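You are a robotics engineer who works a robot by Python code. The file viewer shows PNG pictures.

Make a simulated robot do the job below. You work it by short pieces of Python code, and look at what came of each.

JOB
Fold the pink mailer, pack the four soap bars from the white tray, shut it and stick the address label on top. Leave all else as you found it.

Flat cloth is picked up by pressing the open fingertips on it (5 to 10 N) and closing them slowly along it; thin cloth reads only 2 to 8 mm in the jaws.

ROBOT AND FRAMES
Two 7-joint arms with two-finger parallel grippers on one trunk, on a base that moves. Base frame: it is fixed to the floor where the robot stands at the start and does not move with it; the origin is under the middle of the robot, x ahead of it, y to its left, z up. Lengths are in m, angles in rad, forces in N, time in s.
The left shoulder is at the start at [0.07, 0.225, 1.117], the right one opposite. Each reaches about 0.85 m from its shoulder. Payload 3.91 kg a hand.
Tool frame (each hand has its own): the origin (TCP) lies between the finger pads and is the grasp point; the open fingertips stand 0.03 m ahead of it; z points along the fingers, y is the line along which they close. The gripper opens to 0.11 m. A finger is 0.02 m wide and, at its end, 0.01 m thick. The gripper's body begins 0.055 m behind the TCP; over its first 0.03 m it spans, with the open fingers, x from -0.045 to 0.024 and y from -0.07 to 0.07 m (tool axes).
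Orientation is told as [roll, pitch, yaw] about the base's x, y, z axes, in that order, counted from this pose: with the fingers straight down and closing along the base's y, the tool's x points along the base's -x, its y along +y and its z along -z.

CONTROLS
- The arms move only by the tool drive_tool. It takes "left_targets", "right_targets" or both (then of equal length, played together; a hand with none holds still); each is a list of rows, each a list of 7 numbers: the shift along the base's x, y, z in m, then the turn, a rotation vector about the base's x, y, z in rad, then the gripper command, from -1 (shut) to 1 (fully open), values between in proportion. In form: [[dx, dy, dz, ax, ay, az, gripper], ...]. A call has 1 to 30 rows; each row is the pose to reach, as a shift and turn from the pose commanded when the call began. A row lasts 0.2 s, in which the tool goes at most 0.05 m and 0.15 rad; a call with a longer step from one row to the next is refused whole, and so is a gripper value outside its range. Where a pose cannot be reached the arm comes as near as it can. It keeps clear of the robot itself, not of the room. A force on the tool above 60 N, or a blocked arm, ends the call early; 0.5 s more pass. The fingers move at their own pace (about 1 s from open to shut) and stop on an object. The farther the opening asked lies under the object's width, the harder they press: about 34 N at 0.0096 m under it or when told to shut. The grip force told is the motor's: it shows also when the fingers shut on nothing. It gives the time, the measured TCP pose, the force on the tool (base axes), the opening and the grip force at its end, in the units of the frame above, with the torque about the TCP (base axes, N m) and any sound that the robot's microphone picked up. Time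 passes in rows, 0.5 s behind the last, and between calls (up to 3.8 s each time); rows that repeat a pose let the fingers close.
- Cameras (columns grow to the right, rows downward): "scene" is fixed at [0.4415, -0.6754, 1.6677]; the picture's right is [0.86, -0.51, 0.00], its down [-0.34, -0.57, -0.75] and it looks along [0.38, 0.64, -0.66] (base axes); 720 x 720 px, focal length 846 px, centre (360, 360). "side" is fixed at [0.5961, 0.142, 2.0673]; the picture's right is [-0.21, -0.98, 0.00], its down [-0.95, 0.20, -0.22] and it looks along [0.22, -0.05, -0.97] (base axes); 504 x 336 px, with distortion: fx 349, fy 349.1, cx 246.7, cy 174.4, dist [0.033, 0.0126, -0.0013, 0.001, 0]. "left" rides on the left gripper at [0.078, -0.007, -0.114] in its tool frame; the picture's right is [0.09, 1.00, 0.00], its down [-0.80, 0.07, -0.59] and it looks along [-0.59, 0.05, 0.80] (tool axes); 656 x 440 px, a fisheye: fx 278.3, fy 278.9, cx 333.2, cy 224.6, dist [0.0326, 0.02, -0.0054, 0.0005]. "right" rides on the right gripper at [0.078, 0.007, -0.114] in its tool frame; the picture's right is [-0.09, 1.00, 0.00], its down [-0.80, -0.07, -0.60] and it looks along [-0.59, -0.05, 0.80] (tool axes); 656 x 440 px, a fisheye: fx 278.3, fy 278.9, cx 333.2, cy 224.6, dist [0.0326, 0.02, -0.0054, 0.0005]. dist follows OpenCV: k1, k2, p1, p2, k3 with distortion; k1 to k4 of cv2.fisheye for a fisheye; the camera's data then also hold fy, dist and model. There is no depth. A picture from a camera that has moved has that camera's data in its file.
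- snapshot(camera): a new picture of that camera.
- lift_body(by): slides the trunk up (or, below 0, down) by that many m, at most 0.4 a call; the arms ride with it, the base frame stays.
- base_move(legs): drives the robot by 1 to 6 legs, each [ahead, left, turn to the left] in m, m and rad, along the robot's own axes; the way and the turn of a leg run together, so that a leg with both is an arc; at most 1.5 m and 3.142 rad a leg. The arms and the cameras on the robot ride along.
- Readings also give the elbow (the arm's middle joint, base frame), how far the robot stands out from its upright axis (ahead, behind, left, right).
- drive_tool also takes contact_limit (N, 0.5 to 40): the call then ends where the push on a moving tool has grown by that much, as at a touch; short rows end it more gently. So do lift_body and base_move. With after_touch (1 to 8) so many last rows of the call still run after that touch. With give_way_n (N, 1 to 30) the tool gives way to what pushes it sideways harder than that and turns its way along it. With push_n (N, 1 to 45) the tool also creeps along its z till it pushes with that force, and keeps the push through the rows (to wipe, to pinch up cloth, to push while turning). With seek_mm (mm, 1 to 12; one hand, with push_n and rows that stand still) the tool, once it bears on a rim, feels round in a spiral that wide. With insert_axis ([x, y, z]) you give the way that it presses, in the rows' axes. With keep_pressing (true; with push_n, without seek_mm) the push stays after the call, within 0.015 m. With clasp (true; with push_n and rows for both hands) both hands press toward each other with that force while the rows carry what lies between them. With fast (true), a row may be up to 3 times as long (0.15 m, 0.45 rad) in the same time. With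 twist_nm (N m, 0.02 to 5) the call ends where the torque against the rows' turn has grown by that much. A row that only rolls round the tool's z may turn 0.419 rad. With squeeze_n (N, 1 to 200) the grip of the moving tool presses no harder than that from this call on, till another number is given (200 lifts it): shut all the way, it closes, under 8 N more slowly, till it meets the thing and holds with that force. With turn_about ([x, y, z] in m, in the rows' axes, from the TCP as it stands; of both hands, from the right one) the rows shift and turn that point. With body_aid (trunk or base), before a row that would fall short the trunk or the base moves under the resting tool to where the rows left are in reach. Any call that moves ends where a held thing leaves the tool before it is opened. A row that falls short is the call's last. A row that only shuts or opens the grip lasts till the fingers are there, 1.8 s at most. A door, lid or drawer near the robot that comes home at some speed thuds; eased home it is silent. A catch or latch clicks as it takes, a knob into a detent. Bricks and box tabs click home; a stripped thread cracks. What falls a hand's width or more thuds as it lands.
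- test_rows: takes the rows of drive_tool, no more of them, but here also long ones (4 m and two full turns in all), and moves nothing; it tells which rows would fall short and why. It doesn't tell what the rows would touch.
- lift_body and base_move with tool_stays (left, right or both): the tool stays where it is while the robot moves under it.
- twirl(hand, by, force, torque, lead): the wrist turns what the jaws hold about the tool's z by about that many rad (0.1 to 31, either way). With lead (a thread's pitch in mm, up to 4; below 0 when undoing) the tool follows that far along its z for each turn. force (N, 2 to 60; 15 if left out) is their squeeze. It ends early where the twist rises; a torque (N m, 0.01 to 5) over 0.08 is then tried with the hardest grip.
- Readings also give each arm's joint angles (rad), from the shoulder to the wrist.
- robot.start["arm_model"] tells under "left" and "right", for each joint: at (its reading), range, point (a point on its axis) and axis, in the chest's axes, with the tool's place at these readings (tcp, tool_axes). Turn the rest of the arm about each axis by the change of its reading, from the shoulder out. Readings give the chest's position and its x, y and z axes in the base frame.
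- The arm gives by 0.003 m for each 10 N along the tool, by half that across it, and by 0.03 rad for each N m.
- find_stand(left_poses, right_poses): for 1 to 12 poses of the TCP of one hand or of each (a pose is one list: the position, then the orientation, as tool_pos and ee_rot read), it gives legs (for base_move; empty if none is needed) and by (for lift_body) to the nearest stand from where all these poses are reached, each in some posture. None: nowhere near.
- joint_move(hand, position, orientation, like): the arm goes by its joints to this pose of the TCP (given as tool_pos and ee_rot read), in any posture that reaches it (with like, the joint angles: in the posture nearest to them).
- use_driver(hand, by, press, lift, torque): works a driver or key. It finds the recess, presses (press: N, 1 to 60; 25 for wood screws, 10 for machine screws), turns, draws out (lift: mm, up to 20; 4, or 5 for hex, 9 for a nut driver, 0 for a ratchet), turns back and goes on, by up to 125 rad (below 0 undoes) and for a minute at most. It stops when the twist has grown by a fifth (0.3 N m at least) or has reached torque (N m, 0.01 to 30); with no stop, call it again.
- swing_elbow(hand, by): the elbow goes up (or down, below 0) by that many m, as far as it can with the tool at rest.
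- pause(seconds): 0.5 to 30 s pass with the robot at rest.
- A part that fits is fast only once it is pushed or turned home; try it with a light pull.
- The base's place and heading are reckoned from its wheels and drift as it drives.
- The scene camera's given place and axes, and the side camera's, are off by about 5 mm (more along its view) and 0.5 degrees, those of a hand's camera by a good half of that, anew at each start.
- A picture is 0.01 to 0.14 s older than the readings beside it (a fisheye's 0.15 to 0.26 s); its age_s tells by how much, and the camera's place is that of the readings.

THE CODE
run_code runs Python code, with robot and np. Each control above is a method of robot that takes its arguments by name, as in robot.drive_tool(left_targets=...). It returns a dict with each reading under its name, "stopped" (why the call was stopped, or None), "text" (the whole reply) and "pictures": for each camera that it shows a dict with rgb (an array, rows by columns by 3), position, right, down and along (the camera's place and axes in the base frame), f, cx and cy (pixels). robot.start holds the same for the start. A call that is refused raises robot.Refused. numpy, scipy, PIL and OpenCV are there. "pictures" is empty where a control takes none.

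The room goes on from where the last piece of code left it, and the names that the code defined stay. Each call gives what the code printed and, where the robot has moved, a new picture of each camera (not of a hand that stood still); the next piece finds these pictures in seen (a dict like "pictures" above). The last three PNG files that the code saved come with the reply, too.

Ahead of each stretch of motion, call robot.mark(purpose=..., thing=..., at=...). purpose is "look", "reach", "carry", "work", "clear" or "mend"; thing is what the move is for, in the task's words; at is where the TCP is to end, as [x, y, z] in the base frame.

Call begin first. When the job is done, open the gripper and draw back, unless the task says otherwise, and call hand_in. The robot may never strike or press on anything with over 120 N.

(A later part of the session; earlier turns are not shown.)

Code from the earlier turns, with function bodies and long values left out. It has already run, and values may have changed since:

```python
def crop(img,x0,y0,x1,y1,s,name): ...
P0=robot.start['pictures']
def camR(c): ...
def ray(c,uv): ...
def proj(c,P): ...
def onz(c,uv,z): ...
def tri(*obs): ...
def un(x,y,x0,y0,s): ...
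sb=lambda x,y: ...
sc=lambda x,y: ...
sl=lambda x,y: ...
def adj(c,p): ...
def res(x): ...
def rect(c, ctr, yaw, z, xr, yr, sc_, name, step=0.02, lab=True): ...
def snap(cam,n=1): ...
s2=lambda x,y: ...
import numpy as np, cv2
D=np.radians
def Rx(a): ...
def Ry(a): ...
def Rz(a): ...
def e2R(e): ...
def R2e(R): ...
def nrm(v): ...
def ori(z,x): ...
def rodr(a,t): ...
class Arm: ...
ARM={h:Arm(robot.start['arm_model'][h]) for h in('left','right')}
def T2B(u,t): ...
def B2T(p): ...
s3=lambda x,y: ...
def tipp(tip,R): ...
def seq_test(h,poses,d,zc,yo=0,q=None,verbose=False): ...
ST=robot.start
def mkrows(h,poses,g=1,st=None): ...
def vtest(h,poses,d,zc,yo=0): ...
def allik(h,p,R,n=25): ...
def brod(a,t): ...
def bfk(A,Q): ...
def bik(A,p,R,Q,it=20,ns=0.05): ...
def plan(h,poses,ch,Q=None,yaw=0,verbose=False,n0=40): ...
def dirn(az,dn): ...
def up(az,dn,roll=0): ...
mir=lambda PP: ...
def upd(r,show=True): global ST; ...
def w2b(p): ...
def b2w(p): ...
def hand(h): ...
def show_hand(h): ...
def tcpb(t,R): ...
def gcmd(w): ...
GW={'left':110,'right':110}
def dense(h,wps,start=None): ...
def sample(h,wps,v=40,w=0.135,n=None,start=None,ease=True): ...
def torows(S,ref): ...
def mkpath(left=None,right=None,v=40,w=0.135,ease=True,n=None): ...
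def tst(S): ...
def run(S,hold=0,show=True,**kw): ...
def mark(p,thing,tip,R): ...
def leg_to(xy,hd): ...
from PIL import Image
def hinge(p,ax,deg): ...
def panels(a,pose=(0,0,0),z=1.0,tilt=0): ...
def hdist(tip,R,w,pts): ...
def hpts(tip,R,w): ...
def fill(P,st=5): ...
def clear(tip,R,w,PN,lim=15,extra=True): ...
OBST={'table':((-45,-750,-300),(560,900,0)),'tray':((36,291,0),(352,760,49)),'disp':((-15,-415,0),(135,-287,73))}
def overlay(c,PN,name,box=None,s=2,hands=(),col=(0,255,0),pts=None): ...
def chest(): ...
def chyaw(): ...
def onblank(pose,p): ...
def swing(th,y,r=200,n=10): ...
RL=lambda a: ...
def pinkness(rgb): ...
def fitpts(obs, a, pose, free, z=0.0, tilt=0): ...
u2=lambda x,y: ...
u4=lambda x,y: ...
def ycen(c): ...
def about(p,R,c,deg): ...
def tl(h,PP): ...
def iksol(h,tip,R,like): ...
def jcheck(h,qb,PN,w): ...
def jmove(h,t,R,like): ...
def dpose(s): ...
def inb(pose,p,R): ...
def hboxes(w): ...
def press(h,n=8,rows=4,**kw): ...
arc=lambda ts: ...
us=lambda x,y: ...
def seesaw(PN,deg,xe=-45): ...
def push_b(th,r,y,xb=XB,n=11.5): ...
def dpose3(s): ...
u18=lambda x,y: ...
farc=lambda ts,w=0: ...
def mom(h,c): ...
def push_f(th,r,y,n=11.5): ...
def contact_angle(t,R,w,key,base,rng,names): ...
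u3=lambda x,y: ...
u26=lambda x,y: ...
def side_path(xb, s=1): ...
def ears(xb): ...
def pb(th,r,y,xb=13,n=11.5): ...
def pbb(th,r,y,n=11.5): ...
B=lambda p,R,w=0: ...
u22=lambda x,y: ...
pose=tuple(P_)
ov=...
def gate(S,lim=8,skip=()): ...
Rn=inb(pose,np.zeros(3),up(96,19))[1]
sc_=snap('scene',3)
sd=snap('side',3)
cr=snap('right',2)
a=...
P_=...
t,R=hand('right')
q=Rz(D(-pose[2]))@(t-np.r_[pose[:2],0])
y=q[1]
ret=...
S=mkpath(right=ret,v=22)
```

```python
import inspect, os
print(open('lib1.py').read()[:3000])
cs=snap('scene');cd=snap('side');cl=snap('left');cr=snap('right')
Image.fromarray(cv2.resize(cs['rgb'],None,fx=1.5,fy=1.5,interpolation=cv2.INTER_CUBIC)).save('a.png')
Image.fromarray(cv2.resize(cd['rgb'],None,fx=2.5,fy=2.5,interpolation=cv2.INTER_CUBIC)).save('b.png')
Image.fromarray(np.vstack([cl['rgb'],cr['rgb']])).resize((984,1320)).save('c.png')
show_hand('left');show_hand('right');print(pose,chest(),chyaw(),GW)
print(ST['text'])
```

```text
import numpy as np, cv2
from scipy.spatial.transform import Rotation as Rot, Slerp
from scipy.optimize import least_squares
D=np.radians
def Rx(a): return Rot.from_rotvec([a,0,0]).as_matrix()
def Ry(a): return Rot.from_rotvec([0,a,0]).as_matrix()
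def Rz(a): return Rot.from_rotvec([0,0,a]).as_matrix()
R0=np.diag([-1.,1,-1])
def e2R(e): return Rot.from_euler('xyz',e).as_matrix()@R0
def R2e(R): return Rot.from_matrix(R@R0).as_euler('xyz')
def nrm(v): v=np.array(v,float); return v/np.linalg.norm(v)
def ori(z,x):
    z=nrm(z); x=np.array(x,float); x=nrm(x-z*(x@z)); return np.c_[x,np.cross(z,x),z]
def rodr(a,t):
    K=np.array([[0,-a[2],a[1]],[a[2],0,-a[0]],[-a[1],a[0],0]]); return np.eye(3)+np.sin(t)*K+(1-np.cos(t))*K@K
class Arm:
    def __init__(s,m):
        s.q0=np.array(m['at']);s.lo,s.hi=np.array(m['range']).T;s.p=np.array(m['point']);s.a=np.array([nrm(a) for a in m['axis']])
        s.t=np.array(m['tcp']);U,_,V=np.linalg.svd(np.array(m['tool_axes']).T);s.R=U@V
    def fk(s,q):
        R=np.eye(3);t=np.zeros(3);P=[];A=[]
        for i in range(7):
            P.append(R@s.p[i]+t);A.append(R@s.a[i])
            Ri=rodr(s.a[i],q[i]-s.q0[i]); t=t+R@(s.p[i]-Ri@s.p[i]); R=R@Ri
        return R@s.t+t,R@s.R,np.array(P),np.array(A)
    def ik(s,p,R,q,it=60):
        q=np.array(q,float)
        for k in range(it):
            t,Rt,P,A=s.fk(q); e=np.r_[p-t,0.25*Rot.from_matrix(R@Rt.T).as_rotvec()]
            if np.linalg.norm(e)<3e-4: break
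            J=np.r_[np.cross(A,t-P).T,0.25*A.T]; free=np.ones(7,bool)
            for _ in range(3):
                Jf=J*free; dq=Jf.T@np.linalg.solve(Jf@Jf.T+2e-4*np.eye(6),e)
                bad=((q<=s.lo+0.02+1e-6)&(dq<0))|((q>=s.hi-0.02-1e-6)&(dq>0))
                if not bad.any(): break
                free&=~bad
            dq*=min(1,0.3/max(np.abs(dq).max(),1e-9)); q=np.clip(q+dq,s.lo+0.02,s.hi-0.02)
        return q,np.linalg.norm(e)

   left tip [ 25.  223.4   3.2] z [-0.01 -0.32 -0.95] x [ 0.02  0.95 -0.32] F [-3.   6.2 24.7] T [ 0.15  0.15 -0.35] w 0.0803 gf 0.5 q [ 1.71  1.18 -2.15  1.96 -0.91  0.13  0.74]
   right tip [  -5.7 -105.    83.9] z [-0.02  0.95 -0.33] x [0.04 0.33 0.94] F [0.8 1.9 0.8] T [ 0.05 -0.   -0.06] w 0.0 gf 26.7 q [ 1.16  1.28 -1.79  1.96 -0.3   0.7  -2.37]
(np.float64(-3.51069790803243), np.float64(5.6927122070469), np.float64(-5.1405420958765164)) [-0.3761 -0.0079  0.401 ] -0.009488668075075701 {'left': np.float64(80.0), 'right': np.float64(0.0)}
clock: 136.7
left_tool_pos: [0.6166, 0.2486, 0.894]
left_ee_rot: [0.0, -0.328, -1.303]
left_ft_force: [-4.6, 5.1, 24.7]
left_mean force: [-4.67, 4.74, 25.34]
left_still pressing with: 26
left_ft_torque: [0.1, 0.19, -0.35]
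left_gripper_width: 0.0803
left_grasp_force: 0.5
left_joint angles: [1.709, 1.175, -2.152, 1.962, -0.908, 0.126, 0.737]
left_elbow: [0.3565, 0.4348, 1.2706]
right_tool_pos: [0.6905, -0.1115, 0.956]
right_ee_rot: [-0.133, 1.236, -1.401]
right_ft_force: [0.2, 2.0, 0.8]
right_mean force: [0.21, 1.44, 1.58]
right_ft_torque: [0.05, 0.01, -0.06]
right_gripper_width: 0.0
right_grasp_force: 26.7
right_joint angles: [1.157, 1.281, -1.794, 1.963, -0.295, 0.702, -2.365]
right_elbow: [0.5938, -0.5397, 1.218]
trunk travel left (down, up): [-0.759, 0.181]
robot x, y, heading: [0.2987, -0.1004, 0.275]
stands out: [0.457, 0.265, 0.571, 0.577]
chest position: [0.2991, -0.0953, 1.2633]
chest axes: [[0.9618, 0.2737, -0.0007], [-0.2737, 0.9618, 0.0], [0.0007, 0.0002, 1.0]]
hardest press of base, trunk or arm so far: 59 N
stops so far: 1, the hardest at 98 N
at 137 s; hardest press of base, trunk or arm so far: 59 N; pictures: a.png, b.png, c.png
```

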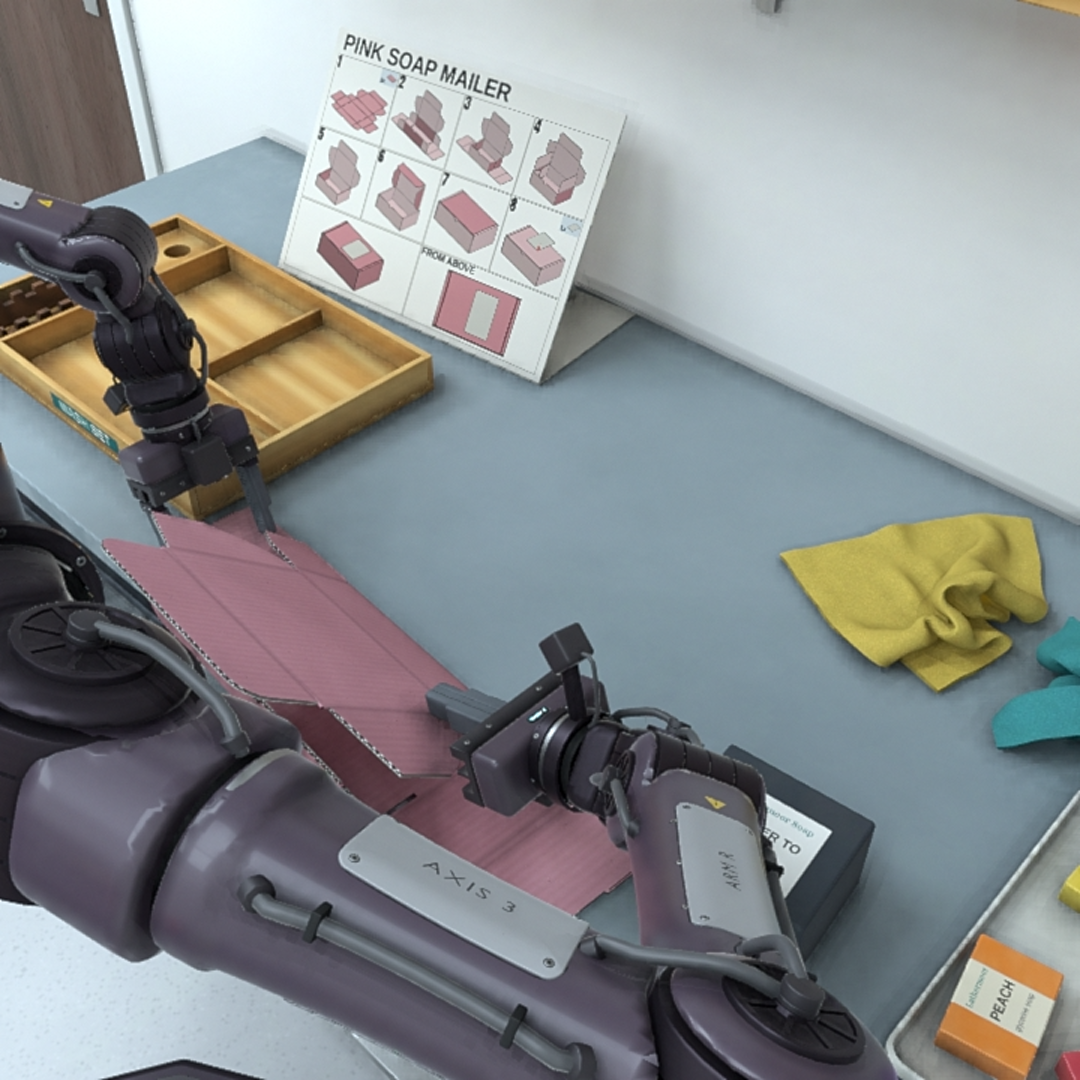

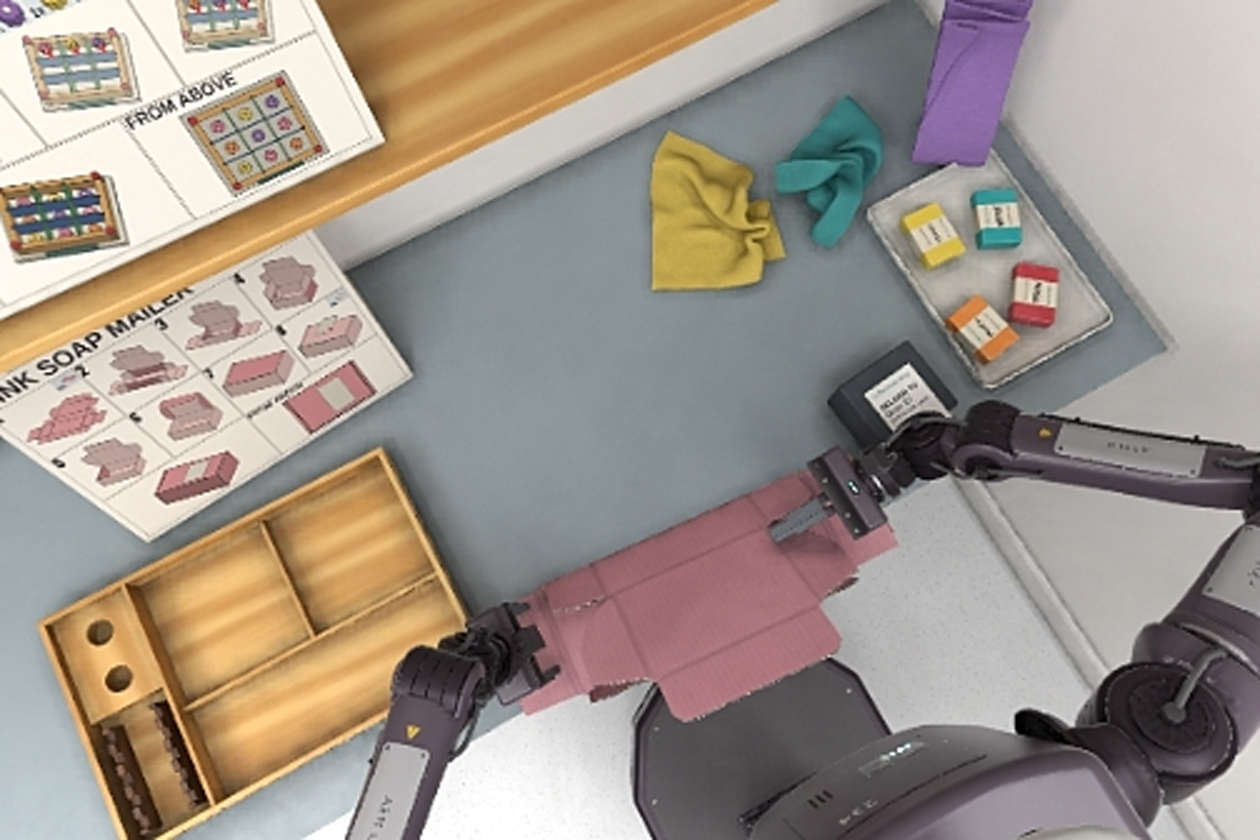

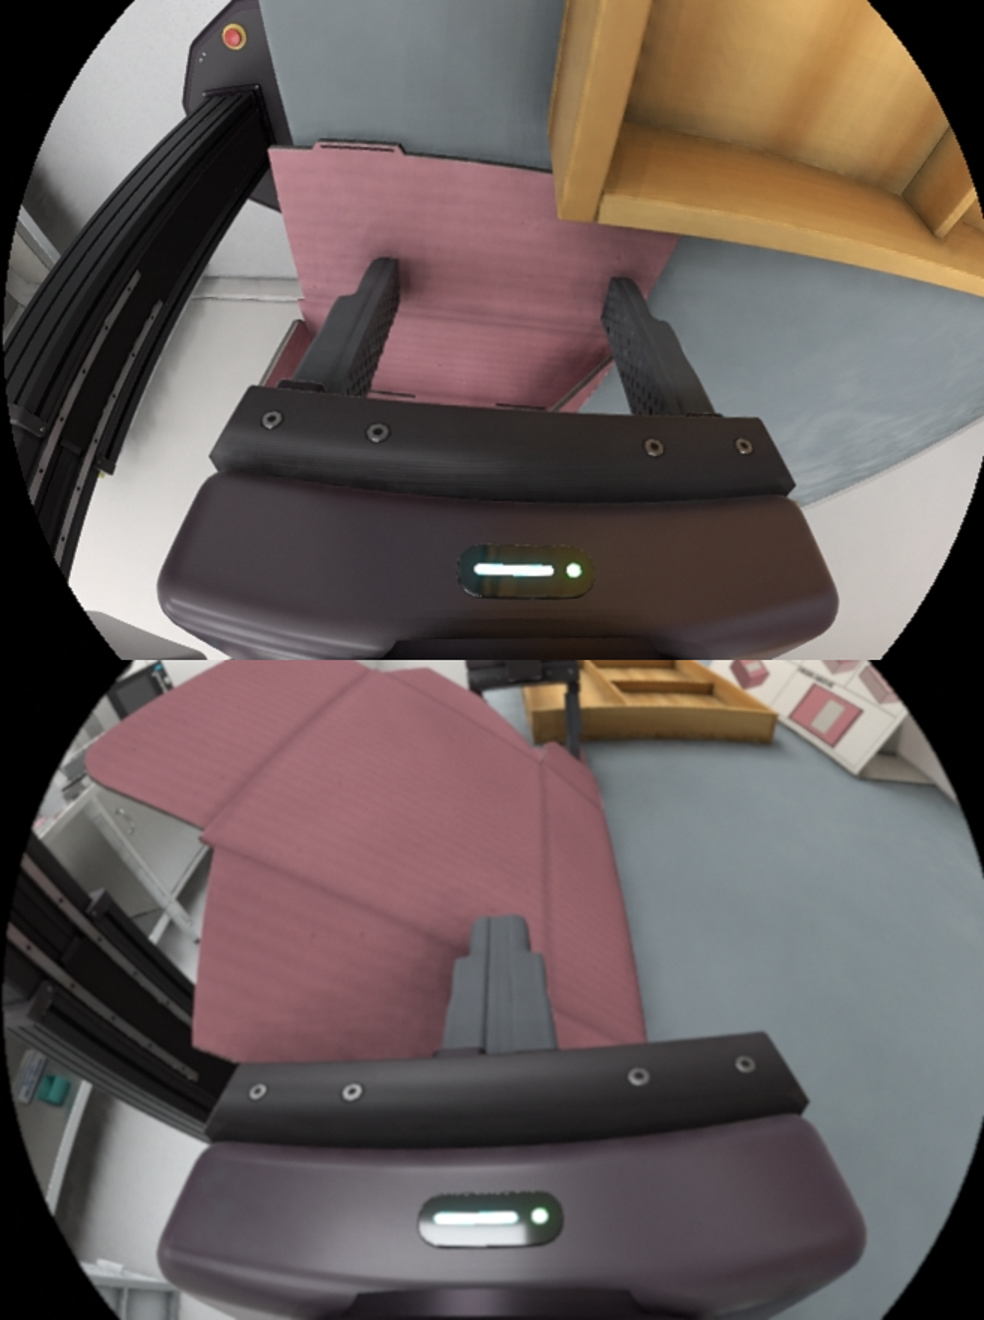

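```python
print(hboxes(0),OBST)
y=-110
ret=[B(pbb(120,108,y,14),up(96,19)),B(pbb(95,111,y,13),up(96,19)),B(pbb(72,113,y,13),up(96,20)),B((132,-140,98),up(95,30)),B((128,-170,60),up(88,44))]
S=mkpath(right=ret,v=22,w=0.1)
PN=panels(dict(f=79,b=80),pose)
for t,R,w in S['right']: print(t.round(),R[:,2].round(2),clear(t,R,w,PN,20))
tst(S)
```

```text
[((0, 5.0, 20), (10, 5, 10)), ((0, 7.0, -15), (10, 7, 25)), ((0, 7.0, -47), (12, 8, 8)), ((0, -5.0, 20), (10, 5, 10)), ((0, -7.0, -15), (10, 7, 25)), ((0, -7.0, -47), (12, 8, 8)), ((0, 0, -83), (23, 56, 28)), ((-35, 0, -92), (11, 22, 22)), ((0, 0, -130), (37, 37, 20)), ((0, 0, -190), (40, 40, 40)), ((83, 0, -121), (16, 14, 17)), ((50, 0, -125), (25, 8, 6))] {'table': ((-45, -750, -300), (560, 900, 0)), 'tray': ((36, 291, 0), (352, 760, 49)), 'disp': ((-18, -418, 0), (140, -285, 76))}
[   2. -106.   90.] [-0.02  0.95 -0.33] {'wR:BODY': 20}
[  19. -107.  101.] [-0.01  0.95 -0.33] {'wR:BODY': 5}
[  38. -108.  107.] [-0.01  0.95 -0.33] {'wR:BODY': 2}
[  58. -110.  112.] [-0.01  0.95 -0.33] {'lid:fing': 12, 'wR:fing': 6, 'wR:BODY': 3}
[  78. -112.  111.] [-0.01  0.94 -0.33] {'lid:fing': -3, 'wR:fing': -4, 'wR:BODY': -3}
[  98. -113.  108.] [-0.01  0.94 -0.34] {'lid:fing': 5, 'wR:fing': 2, 'wR:BODY': 2}
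[ 111. -118.  103.] [-0.01  0.93 -0.38] {'lid:fing': 19, 'wR:fing': 17, 'wR:BODY': 10}
[ 115. -137.  100.] [-0.    0.89 -0.46] {}
[ 115. -151.   95.] [ 0.02  0.85 -0.53] {}
[ 114. -163.   84.] [ 0.05  0.8  -0.6 ] {}
[ 111. -172.   69.] [ 0.08  0.74 -0.66] {}
[ 109. -175.   60.] [ 0.09  0.71 -0.69] {}
right 12 rows / 1 : every row is in reach
at 137 s; hardest press of base, trunk or arm so far: 59 N; pictures: scene, side
```

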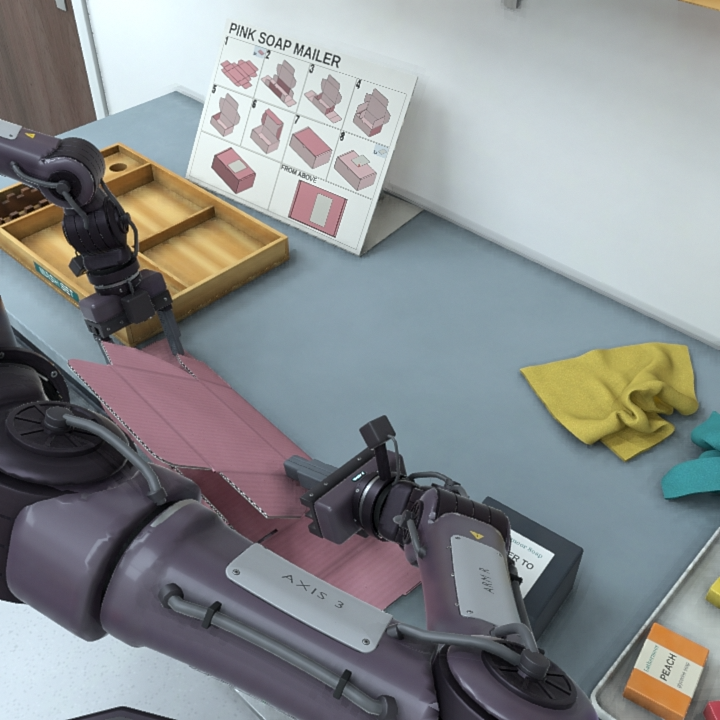

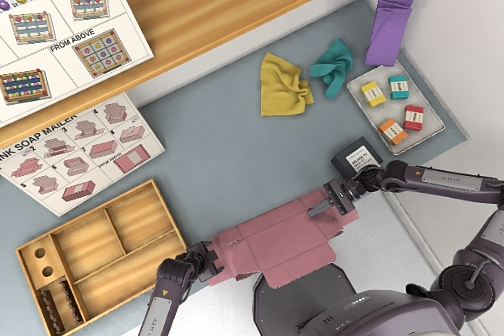

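```python
y=-115
ret=[B(pbb(120,108,-113,14),up(96,19)),B(pbb(95,111,y,13),up(96,19)),B(pbb(72,113,y,13),up(96,20)),B((132,-142,98),up(95,30)),B((128,-172,58),up(88,45))]
S=mkpath(right=ret,v=22,w=0.1);gate(S,15)
mark('clear','pink mailer back wall',*ret[-1][:2])
r=run(S,contact_limit=12)
```

```text
t 145.4 stopped: None
   left_still pressing with : 26
   right joints allow a turn about the tool's z of : [5.585, -0.698]
   hardest press of base, trunk or arm so far : 59 N
   stops so far : 1, the hardest at 98 N
   left tip [ 25.1 223.4   3.2] z [-0.01 -0.32 -0.95] x [ 0.01  0.95 -0.32] F [-2.7  6.3 25.4] T [ 0.16  0.19 -0.34] w 0.0803 gf 0.8 q [ 1.7   1.17 -2.15  1.96 -0.9   0.12  0.74]
   right tip [ 109.9 -177.    57.8] z [ 0.08  0.7  -0.71] x [0.08 0.7  0.71] F [0.4 0.7 0.1] T [-0.01  0.04 -0.01] w 0.0 gf 26.4 q [ 1.44  1.12 -1.83  1.73 -0.67  0.48 -2.34]
at 145 s; hardest press of base, trunk or arm so far: 59 N; pictures: scene, right, side
```

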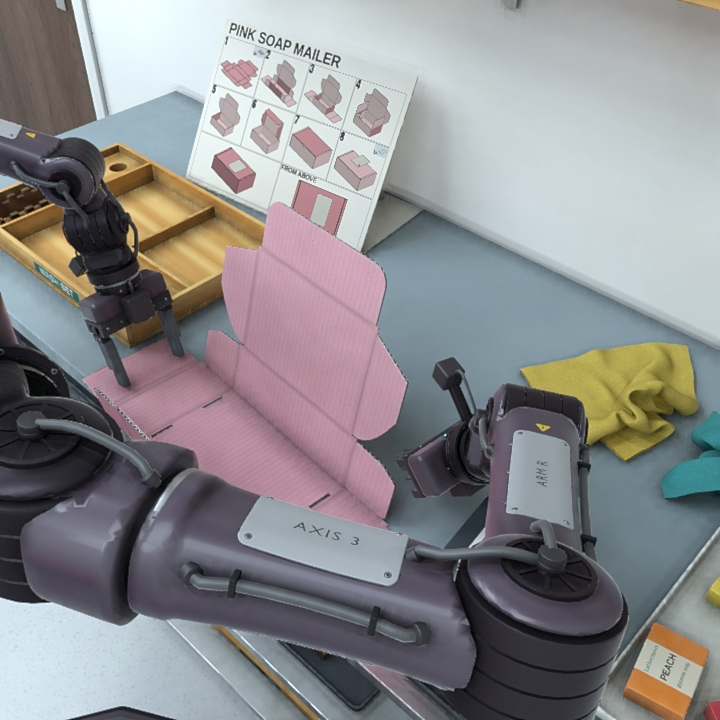

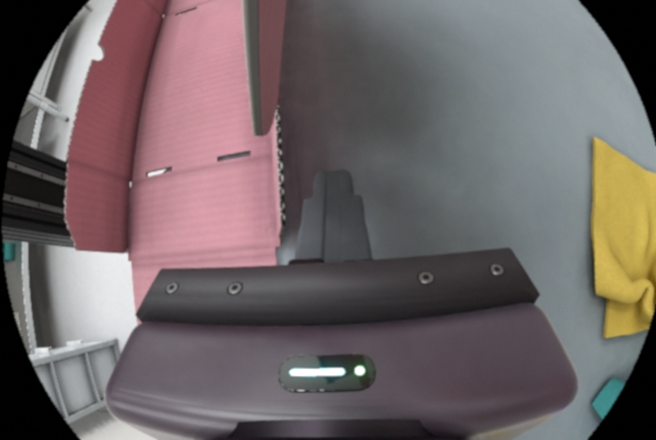

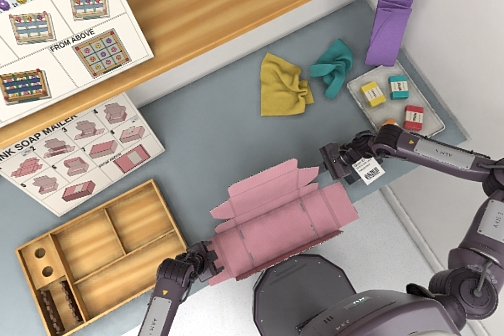

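```python
cs=snap('scene',2);cd=snap('side',2);cr=snap('right');cl=snap('left')
A=dict(f=78,b=82,lid=5)
PN=panels(A,pose)
overlay(cs,PN,'a.png',(60,180,480,560),3)
overlay(cd,PN,'b.png',(180,130,380,310),6)
overlay(cr,PN,'c.png',None,2,hands=['right'])
```

```text
at 145 s; hardest press of base, trunk or arm so far: 59 N; pictures: a.png, b.png, c.png
```

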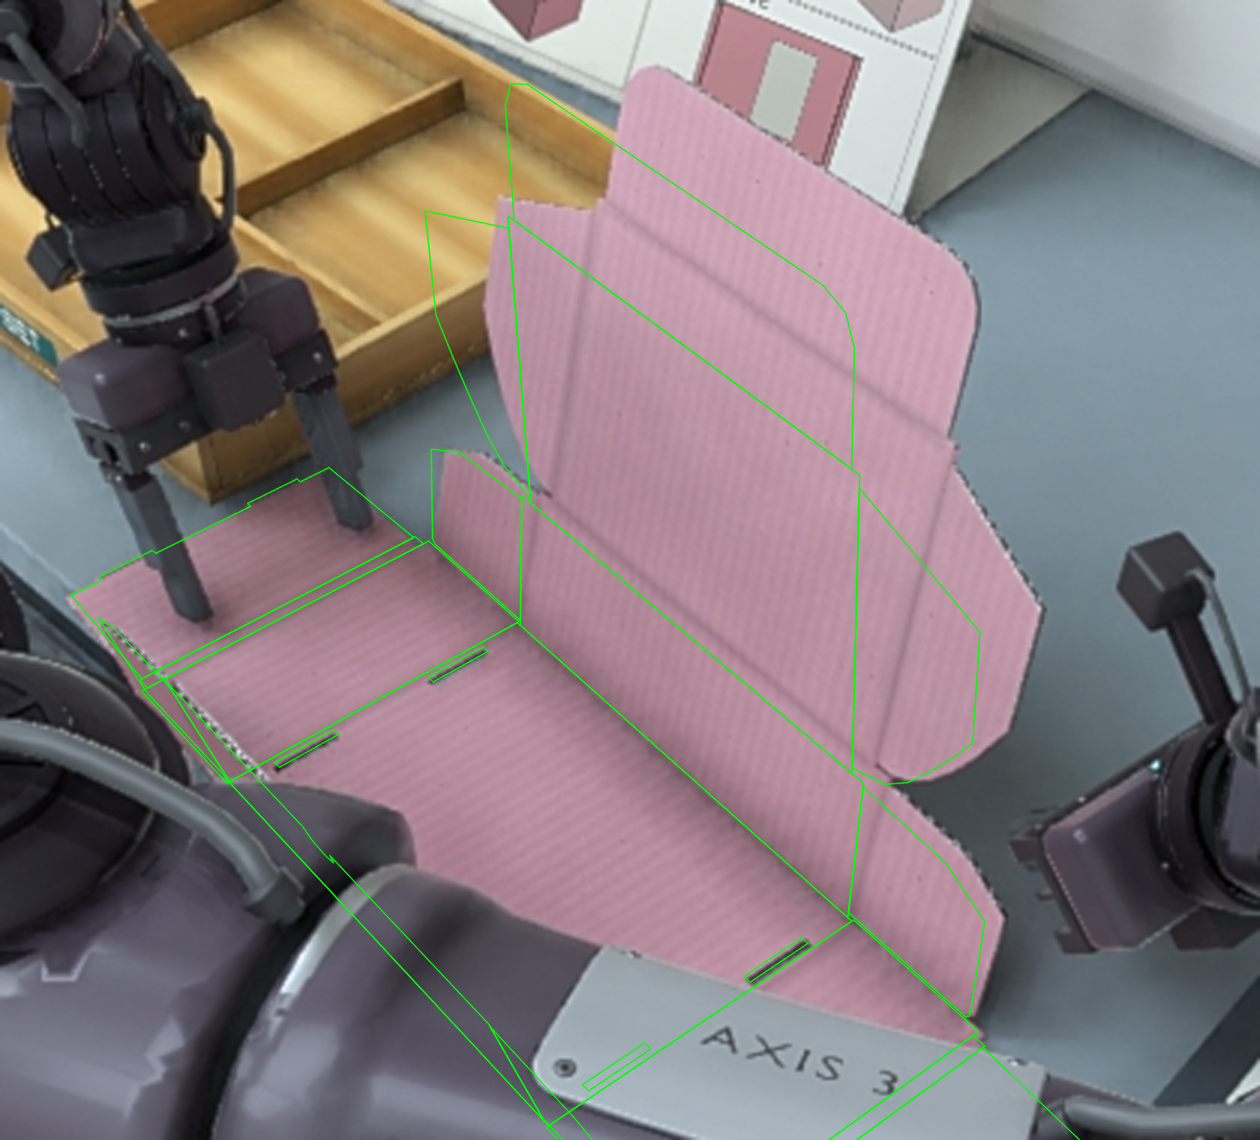

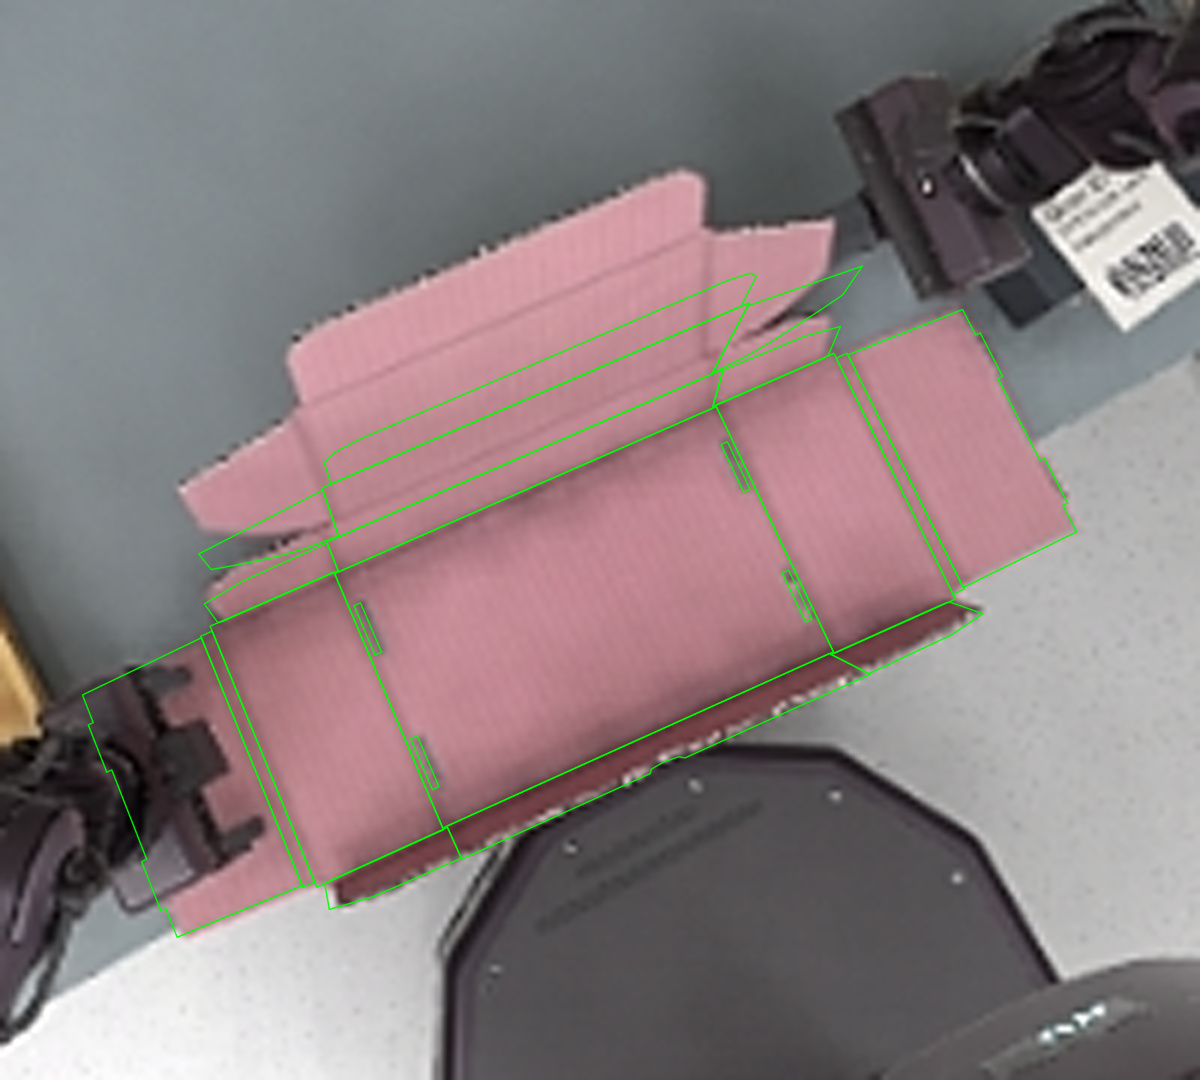

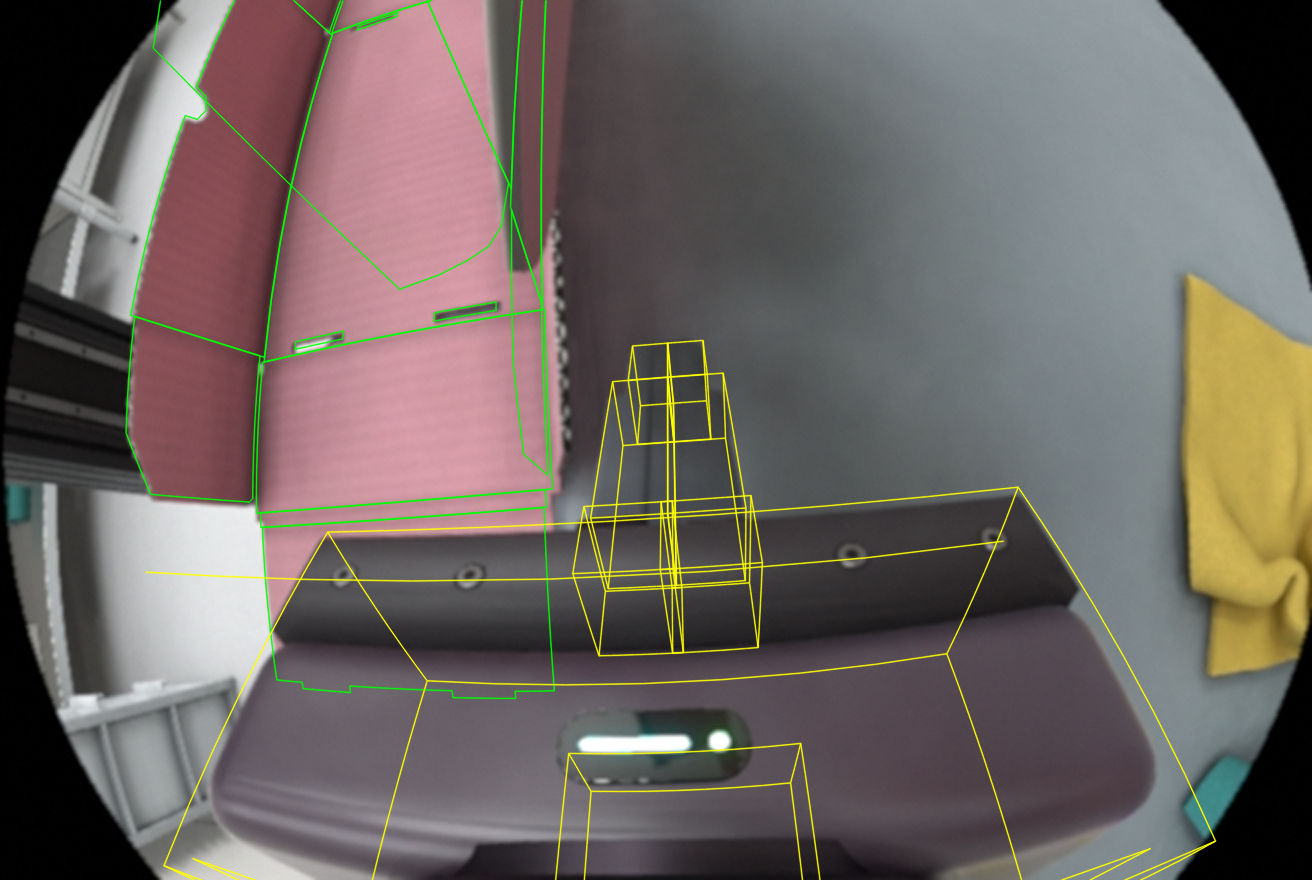

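```python
def u_(x,y,x0,y0,s): return np.array([(x+.5)/s-.5+x0,(y+.5)/s-.5+y0])
obs=[(cs,'wL',6,u_(499,197,60,180,3)),(cs,'wR',6,u_(1043,607,60,180,3)),(cs,'ebR',3,u_(1005,915,60,180,3)),(cs,'ebL',3,u_(445,450,60,180,3)),(cd,'wR',6,u_(835,219,180,130,6)),(cd,'wL',6,u_(178,490,180,130,6)),
(cs,'slotL0','c',u_(459,666,60,180,3)),(cs,'slotL1','c',u_(306,752,60,180,3)),(cs,'slotR0','c',u_(779,961,60,180,3))]
A,pose_,_,_=fitpts(obs,dict(f=78,b=75,lid=0),pose,['b','lid','X','Y','yaw'],z=1.0)
MY=np.diag([1,-1,1.])
def sd(s,p,R,w=0):
    p=np.array(p,float)
    return B(p,R,w) if s>0 else B(MY@p,MY@R@MY,w)
def earpt(front,wall,e,R,rho=55,r=33,gap=0):
    sx=-1 if front else 1
    u=np.array([sx*np.cos(D(wall)),0,np.sin(D(wall))]);n=np.array([-sx*np.sin(D(wall)),0,np.cos(D(wall))]);yv=np.array([0,1.,0])
    d=yv*np.cos(D(e))+n*np.sin(D(e));m=-yv*np.sin(D(e))+n*np.cos(D(e))
    return np.array([sx*76,117.5,1])+r*u+rho*d-(1.5+gap+10*abs(R[:,0]@m)+10*abs(R[:,1]@m))*m
def earR(front,e):
    if front: return up(np.interp(e,[0,135],[-52,-80]),np.interp(e,[0,135],[48,52]))
    return up(np.interp(e,[0,50,135],[-102,-85,-58]),np.interp(e,[0,135],[45,52]))
def eararc(s,front,wall,es,**k): return [sd(s,earpt(front,wall,e,earR(front,e),**k),earR(front,e),0) for e in es]
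def sidewp(s,L):
    out=[]
    for yf,z,x,az,dn,w in L:
        R=up(-az,dn);c=np.array([x,yf,z],float)+R[:,1]*(w/2+5);out.append(sd(s,c,R,w))
    return out
SIDE=[(185,-24,-52,12,28,46),(190,8,-52,12,28,46),(185,45,-50,14,30,46),(160,85,-40,14,42,46),(130,118,-15,10,62,50),(100,112,0,5,70,54),(72,86,0,0,72,56),(74,25,0,0,72,50),(106,14,0,0,72,10)]
def seqside(s):
    L=[('eb%d'%e,*p[:2]) for e,p in zip((-10,45,90,135),eararc(s,False,75,(-10,45,90,135)))]
    L+=[('v',*sd(s,(-20,190,100),up(-58,50))[:2])]
    L+=[('ef%d'%e,*p[:2]) for e,p in zip((-10,45,90,135),eararc(s,True,78,(-10,45,90,135)))]
    L+=[('v2',*sd(s,(-60,185,45),up(-45,45))[:2]),('v3',*sd(s,(-105,215,10),up(-18,30))[:2])]
    L+=[('s%d'%i,*p[:2]) for i,p in enumerate(sidewp(s,SIDE))]
    return L
RHL=up(0,80)
for ch in [(-0.376,-0.008,0.40),(-0.44,-0.008,0.40),(-0.47,-0.008,0.40),(-0.50,-0.008,0.40),(-0.53,-0.008,0.40),(-0.47,-0.008,0.45),(-0.376,-0.008,0.50),(-0.376,-0.008,0.56)]:
    a=plan('right',seqside(-1),ch,np.array(ST['right_joint angles']),chyaw())
    b=plan('left',[('hold',*B((0,55,0),RHL)[:2])]+seqside(1),ch,np.array(ST['left_joint angles']),chyaw())
    print(ch,a[:2],b[:2])
```

```text
{'b': 73.1, 'lid': 3.6, 'X': -4.4, 'Y': 3.9, 'yaw': -5.3} res [-2.5 -0.6  1.7 -0.3 -1.   1.   1.3 -1.2  0.1 -1.5  0.   0.2  0.2  0.1  0.5 -0.5 -0.8  0.8]
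(-0.376, -0.008, 0.4) ([('v', 12), ('ef-10', 29), ('ef45', 14), ('v2', 19), ('v3', 10), ('s2', 3), ('s3', 37), ('s4', 28), ('s5', 4)], np.float64(0.02)) ([('s3', 40), ('s4', 44), ('s5', 29)], np.float64(0.02))
(-0.44, -0.008, 0.4) ([], np.float64(0.02)) ([('s3', 8)], np.float64(0.02))
(-0.47, -0.008, 0.4) ([], np.float64(0.06)) ([], np.float64(0.07))
(-0.5, -0.008, 0.4) ([], np.float64(0.06)) ([], np.float64(0.09))
(-0.53, -0.008, 0.4) ([], np.float64(0.08)) ([('eb-10', 22), ('eb45', 33), ('eb90', 78), ('eb135', 101), ('v', 140), ('ef-10', 194), ('ef45', 171), ('ef90', 123), ('ef135', 117), ('v2', 177), ('v3', 240), ('s0', 249), ('s1', 254), ('s2', 258), ('s3', 265), ('s4', 246), ('s5', 149), ('s6', 131), ('s7', 125), ('s8', 133)], np.float64(0.02))
(-0.47, -0.008, 0.45) ([], np.float64(0.19)) ([], np.float64(0.07))
(-0.376, -0.008, 0.5) ([], np.float64(0.03)) ([], np.float64(0.02))
(-0.376, -0.008, 0.56) ([], np.float64(0.25)) ([], np.float64(0.04))
at 145 s; hardest press of base, trunk or arm so far: 59 N; pictures: none, as the robot has not moved
```

```python
pose=(-4.0,4.8,-5.2)
ch=(-0.376,-0.008,0.55)
print(ARM['left'].lo.round(2),ARM['left'].hi.round(2))
a=plan('right',seqside(-1),ch,np.array(ST['right_joint angles']),chyaw(),True)
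b=plan('left',[('hold',*B((0,55,0),RHL)[:2])]+seqside(1),ch,np.array(ST['left_joint angles']),chyaw(),True)
for e in(-10,10,30,50,70,90,110,135):
    t,R,w=eararc(-1,False,73,[e])[0];print('b',e,t.round(),clear(t,R,w,panels(dict(f=78,b=73,lid=3,ebR=max(e,0)),pose),14))
for e in(-10,10,30,50,70,90,110,135):
    t,R,w=eararc(-1,True,78,[e])[0];print('f',e,t.round(),clear(t,R,w,panels(dict(f=78,b=73,lid=3,ebR=70,efR=max(e,0)),pose),14))
for bb in(73,85): print(clear(*B((0,55,1),RHL,70),panels(dict(f=78,b=bb,lid=3),pose),40))
```

```text
[-1.15 -0.4  -2.57  0.03 -1.47 -2.01 -3.  ] [2.97 2.57 2.57 2.51 1.47 2.01 3.  ]
eb-10 0 [ 1.16  0.75 -2.01  1.19 -0.46  0.69 -2.65] elbow [-0.1  -0.42  0.45]
eb45 0 [ 1.04  1.02 -1.87  1.61 -0.37  0.31 -2.48] elbow [-0.17 -0.48  0.46]
eb90 0 [ 0.88  1.07 -1.76  1.84 -0.27 -0.06 -2.3 ] elbow [-0.19 -0.49  0.45]
eb135 0 [ 0.78  0.95 -1.66  1.88 -0.22 -0.38 -2.12] elbow [-0.18 -0.47  0.41]
v 0 [ 0.64  1.43 -1.61  2.18 -0.12 -0.21 -2.27] elbow [-0.28 -0.53  0.5 ]
ef-10 0 [ 0.27  1.24 -1.69  2.08  0.37 -0.27 -2.52] elbow [-0.29 -0.51  0.44]
ef45 0 [ 0.42  1.26 -1.56  2.04  0.   -0.21 -2.43] elbow [-0.27 -0.51  0.45]
ef90 0 [ 0.55  1.15 -1.51  1.99 -0.25 -0.19 -2.42] elbow [-0.24 -0.5   0.43]
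ef135 0 [ 0.63  1.02 -1.52  1.94 -0.4  -0.21 -2.45] elbow [-0.21 -0.48  0.41]
v2 0 [ 0.23  1.28 -1.57  2.08  0.38 -0.27 -2.42] elbow [-0.29 -0.51  0.45]
v3 0 [-0.18  0.92 -1.55  1.75  1.16 -0.12 -2.45] elbow [-0.35 -0.46  0.36]
s0 0 [-0.16  0.64 -1.43  1.53  1.13 -0.18 -2.48] elbow [-0.35 -0.39  0.3 ]
s1 0 [-0.18  0.71 -1.42  1.69  1.14 -0.21 -2.55] elbow [-0.35 -0.41  0.31]
s2 0 [-0.17  0.81 -1.42  1.88  1.12 -0.28 -2.64] elbow [-0.35 -0.44  0.33]
s3 0 [-0.08  0.84 -1.42  2.14  1.07 -0.66 -2.79] elbow [-0.33 -0.44  0.34]
s4 0 [ 0.07  0.72 -1.18  2.24  0.62 -1.35 -2.56] elbow [-0.29 -0.42  0.32]
s5 0 [ 0.03  0.46 -0.96  2.1   0.35 -1.54 -2.47] elbow [-0.29 -0.35  0.28]
s6 0 [ 0.09  0.37 -1.    1.96  0.26 -1.55 -2.28] elbow [-0.27 -0.32  0.27]
s7 0 [ 0.07  0.38 -0.99  1.81  0.08 -1.38 -2.11] elbow [-0.28 -0.33  0.27]
s8 0 [-0.03  0.49 -0.85  1.87 -0.12 -1.3  -2.  ] elbow [-0.31 -0.36  0.28]
hold 0 [ 1.04  0.47 -1.84  1.66 -0.98 -0.66 -0.58] elbow [-0.07  0.33  0.41]
eb-10 0 [ 1.22  0.56 -2.16  0.9  -0.49  0.95 -2.75] elbow [-0.06  0.36  0.45]
eb45 0 [ 1.19  0.91 -2.    1.41 -0.44  0.53 -2.58] elbow [-0.12  0.44  0.47]
eb90 0 [ 1.03  1.04 -1.84  1.71 -0.37  0.16 -2.39] elbow [-0.16  0.47  0.46]
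eb135 0 [ 0.9   0.98 -1.73  1.8  -0.31 -0.17 -2.19] elbow [-0.16  0.45  0.43]
v 0 [ 0.81  1.43 -1.62  2.04 -0.32  0.04 -2.32] elbow [-0.26  0.51  0.51]
ef-10 0 [ 0.43  1.36 -1.68  2.    0.13 -0.05 -2.48] elbow [-0.27  0.51  0.47]
ef45 0 [ 0.56  1.3  -1.55  1.93 -0.2   0.02 -2.47] elbow [-0.25  0.5   0.47]
ef90 0 [ 0.67  1.17 -1.52  1.87 -0.41  0.02 -2.51] elbow [-0.22  0.49  0.45]
ef135 0 [ 0.74  1.06 -1.55  1.85 -0.53 -0.01 -2.56] elbow [-0.19  0.47  0.43]
v2 0 [ 0.38  1.37 -1.55  1.99  0.14 -0.04 -2.37] elbow [-0.27  0.51  0.48]
v3 0 [-0.04  1.12 -1.57  1.74  0.96 -0.   -2.31] elbow [-0.31  0.48  0.4 ]
s0 0 [-0.03  0.83 -1.49  1.57  0.97 -0.11 -2.35] elbow [-0.31  0.43  0.33]
s1 0 [-0.04  0.92 -1.49  1.71  0.97 -0.15 -2.4 ] elbow [-0.31  0.45  0.35]
s2 0 [-0.01  1.04 -1.49  1.9   0.93 -0.22 -2.45] elbow [-0.31  0.47  0.38]
s3 0 [ 0.09  1.12 -1.46  2.18  0.72 -0.59 -2.47] elbow [-0.29  0.48  0.4 ]
s4 0 [ 0.15  0.9  -0.87  2.25 -0.72 -1.12 -1.52] elbow [-0.26  0.44  0.36]
s5 0 [-0.09  0.21 -0.35  2.05 -1.34 -1.48 -1.56] elbow [-0.32  0.27  0.25]
s6 0 [ 0.    0.29 -0.57  1.95 -1.07 -1.48 -1.53] elbow [-0.29  0.29  0.26]
s7 0 [ 0.24  0.52 -0.96  1.82 -0.77 -1.23 -1.44] elbow [-0.23  0.35  0.29]
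s8 0 [ 0.24  0.67 -0.97  1.84 -0.74 -1.1  -1.44] elbow [-0.24  0.39  0.32]
b -10 [  88. -174.   26.] {'ebR:fing': 4, 'disp': -1}
b 10 [  70. -177.   31.] {'ebR:fing': -1, 'disp': 2}
b 30 [  52. -174.   37.] {'ebR:fing': 2, 'disp': 8}
b 50 [  35. -164.   42.] {'ebR:fing': 3}
b 70 [  23. -147.   46.] {'ebR:fing': 2}
b 90 [  17. -127.   49.] {'ebR:fing': 2}
b 110 [  19. -105.   49.] {'ebR:fing': 2}
b 135 [ 30. -84.  46.] {'ebR:fing': 3}
f -10 [-125. -154.   28.] {'efR:fing': 11}
f 10 [-107. -161.   32.] {'efR:fing': 2}
f 30 [ -87. -160.   37.] {'efR:fing': 3}
f 50 [ -68. -152.   40.] {'efR:fing': 2}
f 70 [ -53. -137.   43.] {'efR:fing': 2}
f 90 [ -45. -122.   45.] {'efR:fing': 3}
f 110 [ -42. -103.   45.] {'efR:fing': 4}
f 135 [-48. -80.  43.] {'efR:fing': 3}
{'floor:fing': -1, 'front:BODY': 34, 'sL:fing': 20, 'table': -1}
{'floor:fing': -1, 'front:BODY': 34, 'lid:BODY': 11, 'sL:fing': 20, 'table': -1}
at 145 s; hardest press of base, trunk or arm so far: 59 N; pictures: none, as the robot has not moved
```

```python
def earR(front,e):
    if front: return up(np.interp(e,[0,135],[-52,-80]),np.interp(e,[0,135],[48,52]))
    return up(np.interp(e,[0,50,135],[-100,-85,-58]),np.interp(e,[0,135],[50,52]))
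def eararc(s,front,wall,es,**k):
    return [sd(s,earpt(front,wall,e,earR(front,e),r=33 if front else np.interp(e,[10,80],[46,33]),**k),earR(front,e),0) for e in es]
for e in(-10,10,30,50,70,90,110,135):
    t,R,w=eararc(-1,False,73,[e])[0];print('b',e,t.round(),clear(t,R,w,panels(dict(f=78,b=73+4*(0<e<70),lid=3,ebR=max(e,0)),pose),30))
RHL=up(0,77)
hop=[(hand('left')[0]+[-3,-8,14],hand('left')[1],80),B((-5,80,22),RHL,70),B((-5,55,6),RHL,70)]
S=mkpath(left=hop,v=35,w=0.135)
PN=panels(dict(f=78,b=73,lid=3),pose)
for t,R,w in S['left']: print(t.round(),R[:,2].round(2),clear(t,R,w,PN,25))
```

```text
b -10 [  91. -174.   38.] {'ebR:fing': 3, 'wR:BODY': 13, 'disp': 14}
b 10 [  74. -177.   44.] {'ebR:fing': 2, 'wR:BODY': 18, 'disp': 17}
b 30 [  55. -174.   46.] {'ebR:fing': 5, 'disp': 20}
b 50 [  37. -164.   47.] {'ebR:fing': 4, 'wR:BODY': 30, 'disp': 28}
b 70 [  24. -148.   48.] {'ebR:fing': 3}
b 90 [  17. -127.   49.] {'ebR:fing': 2}
b 110 [  19. -105.   49.] {'ebR:fing': 2}
b 135 [ 30. -84.  46.] {'ebR:fing': 3}
[ 22. 216.  17.] [-0.01 -0.32 -0.95] {'sL:fing': 19, 'tL:fing': 17, 'iL:fing': 13, 'table': 14}
[ 19. 203.  18.] [-0.01 -0.29 -0.96] {'sL:fing': 16, 'tL:fing': 14, 'iL:fing': 13, 'table': 14}
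[ 16. 192.  19.] [-0.01 -0.26 -0.97] {'sL:fing': 15, 'tL:fing': 13, 'iL:fing': 13, 'table': 14}
[ 14. 183.  20.] [-0.01 -0.23 -0.97] {'sL:fing': 14, 'tL:fing': 13, 'iL:fing': 13, 'table': 14}
[ 12. 175.  20.] [ 0.   -0.2  -0.98] {'sL:fing': 13, 'tL:fing': 13, 'iL:fing': 13, 'table': 14}
[ 11. 168.  21.] [ 0.01 -0.17 -0.99] {'sL:fing': 13, 'tL:fing': 13, 'iL:fing': 15, 'table': 14}
[  9. 161.  21.] [ 0.03 -0.14 -0.99] {'sL:fing': 14, 'tL:fing': 14, 'iL:fing': 17, 'table': 15}
[  8. 155.  21.] [ 0.05 -0.12 -0.99] {'sL:fing': 14, 'tL:fing': 15, 'iL:fing': 19, 'table': 15}
[  7. 148.  22.] [ 0.07 -0.09 -0.99] {'floor:fing': 25, 'sL:fing': 15, 'tL:fing': 18, 'iL:fing': 23, 'table': 16}
[  6. 140.  22.] [ 0.09 -0.07 -0.99] {'floor:fing': 24, 'sL:fing': 15, 'tL:fing': 22, 'table': 16}
[  5. 132.  22.] [ 0.12 -0.06 -0.99] {'floor:fing': 23, 'sL:fing': 16, 'table': 17}
[  3. 121.  22.] [ 0.15 -0.04 -0.99] {'floor:fing': 23, 'sL:fing': 16, 'table': 17}
[  2. 109.  22.] [ 0.18 -0.03 -0.98] {'floor:fing': 21, 'sL:fing': 17, 'table': 18}
[-0. 95. 22.] [ 0.21 -0.02 -0.98] {'floor:fing': 19, 'sL:fing': 18, 'table': 19}
[-3. 73. 16.] [ 0.22 -0.02 -0.97] {'floor:fing': 12, 'sL:fing': 14, 'table': 13}
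[-4. 60.  6.] [ 0.22 -0.02 -0.97] {'floor:fing': 3, 'sL:fing': 20, 'table': 4}
at 145 s; hardest press of base, trunk or arm so far: 59 N; pictures: none, as the robot has not moved
```

```python
mark('reach','pink mailer floor',*B((-5,55,1),RHL)[:2])
r=upd(robot.lift_body(by=0.15,tool_stays='both'))
hop=[(hand('left')[0]+[-3,-8,14],hand('left')[1],80),B((-5,80,22),RHL,70),B((-5,55,5),RHL,70)]
S=mkpath(left=hop,v=35,w=0.135);gate(S,1)
r=run(S)
if not r['stopped']: r=press('left',20,5)
print(chest())
```

```text
t 148.4 stopped: None
   left_still pressing with : 26
   hardest press of base, trunk or arm so far : 59 N
   stops so far : 1, the hardest at 98 N
   left tip [ 25.1 223.3   3.2] z [-0.01 -0.32 -0.95] x [ 0.01  0.95 -0.32] F [-3.7  7.  26.6] T [ 0.15  0.12 -0.31] w 0.0803 gf 0.6 q [ 1.35  0.93 -2.24  1.62 -0.54  0.09  0.65]
   right tip [ 110.1 -177.1   58.1] z [ 0.08  0.7  -0.71] x [0.08 0.7  0.71] F [ 1.   0.  -0.4] T [0.   0.01 0.  ] w 0.0 gf 26.3 q [ 1.18  0.89 -1.95  1.39 -0.38  0.52 -2.43]
t 152.1 stopped: None
   left joints allow a turn about the tool's z of : [2.967, -6.283]
   hardest press of base, trunk or arm so far : 59 N
   stops so far : 1, the hardest at 98 N
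   left tip [-4.7 62.1  2.8] z [ 0.22 -0.01 -0.98] x [ 0.97 -0.08  0.22] F [-1.   7.2 18.7] T [0.06 0.11 0.02] w 0.0702 gf 0.0 q [ 1.29  0.36 -2.19  1.75 -0.81 -0.59 -0.34]
   right tip [ 109.9 -176.1   57.3] z [ 0.08  0.7  -0.71] x [0.08 0.7  0.71] F [0.7 0.4 0.2] T [-0.02  0.01 -0.04] w 0.0 gf 26.6 q [ 1.18  0.89 -1.95  1.39 -0.37  0.52 -2.44]
t 153.4 stopped: None
   left_mean force : [-3.33, 6.28, 19.64]
   left_still pressing with : 20
   right_mean force : [0.35, -0.06, 0.24]
   left joints allow a turn about the tool's z of : [2.967, -6.283]
   hardest press of base, trunk or arm so far : 59 N
   stops so far : 1, the hardest at 98 N
   left tip [-4.7 61.9  2.8] z [ 0.22 -0.01 -0.98] x [ 0.97 -0.08  0.22] F [-2.5  5.9 19.2] T [-0.    0.14  0.04] w 0.0702 gf 0.0 q [ 1.29  0.36 -2.19  1.75 -0.81 -0.58 -0.34]
   right tip [ 110.4 -176.8   57.1] z [ 0.08  0.7  -0.71] x [0.08 0.7  0.71] F [-0.  -0.4  0.4] T [ 0.   -0.02  0.  ] w 0.0 gf 26.6 q [ 1.18  0.9  -1.95  1.39 -0.37  0.52 -2.44]
[-0.3746 -0.0089  0.5529]
at 153 s; hardest press of base, trunk or arm so far: 59 N; pictures: scene, left, side
```

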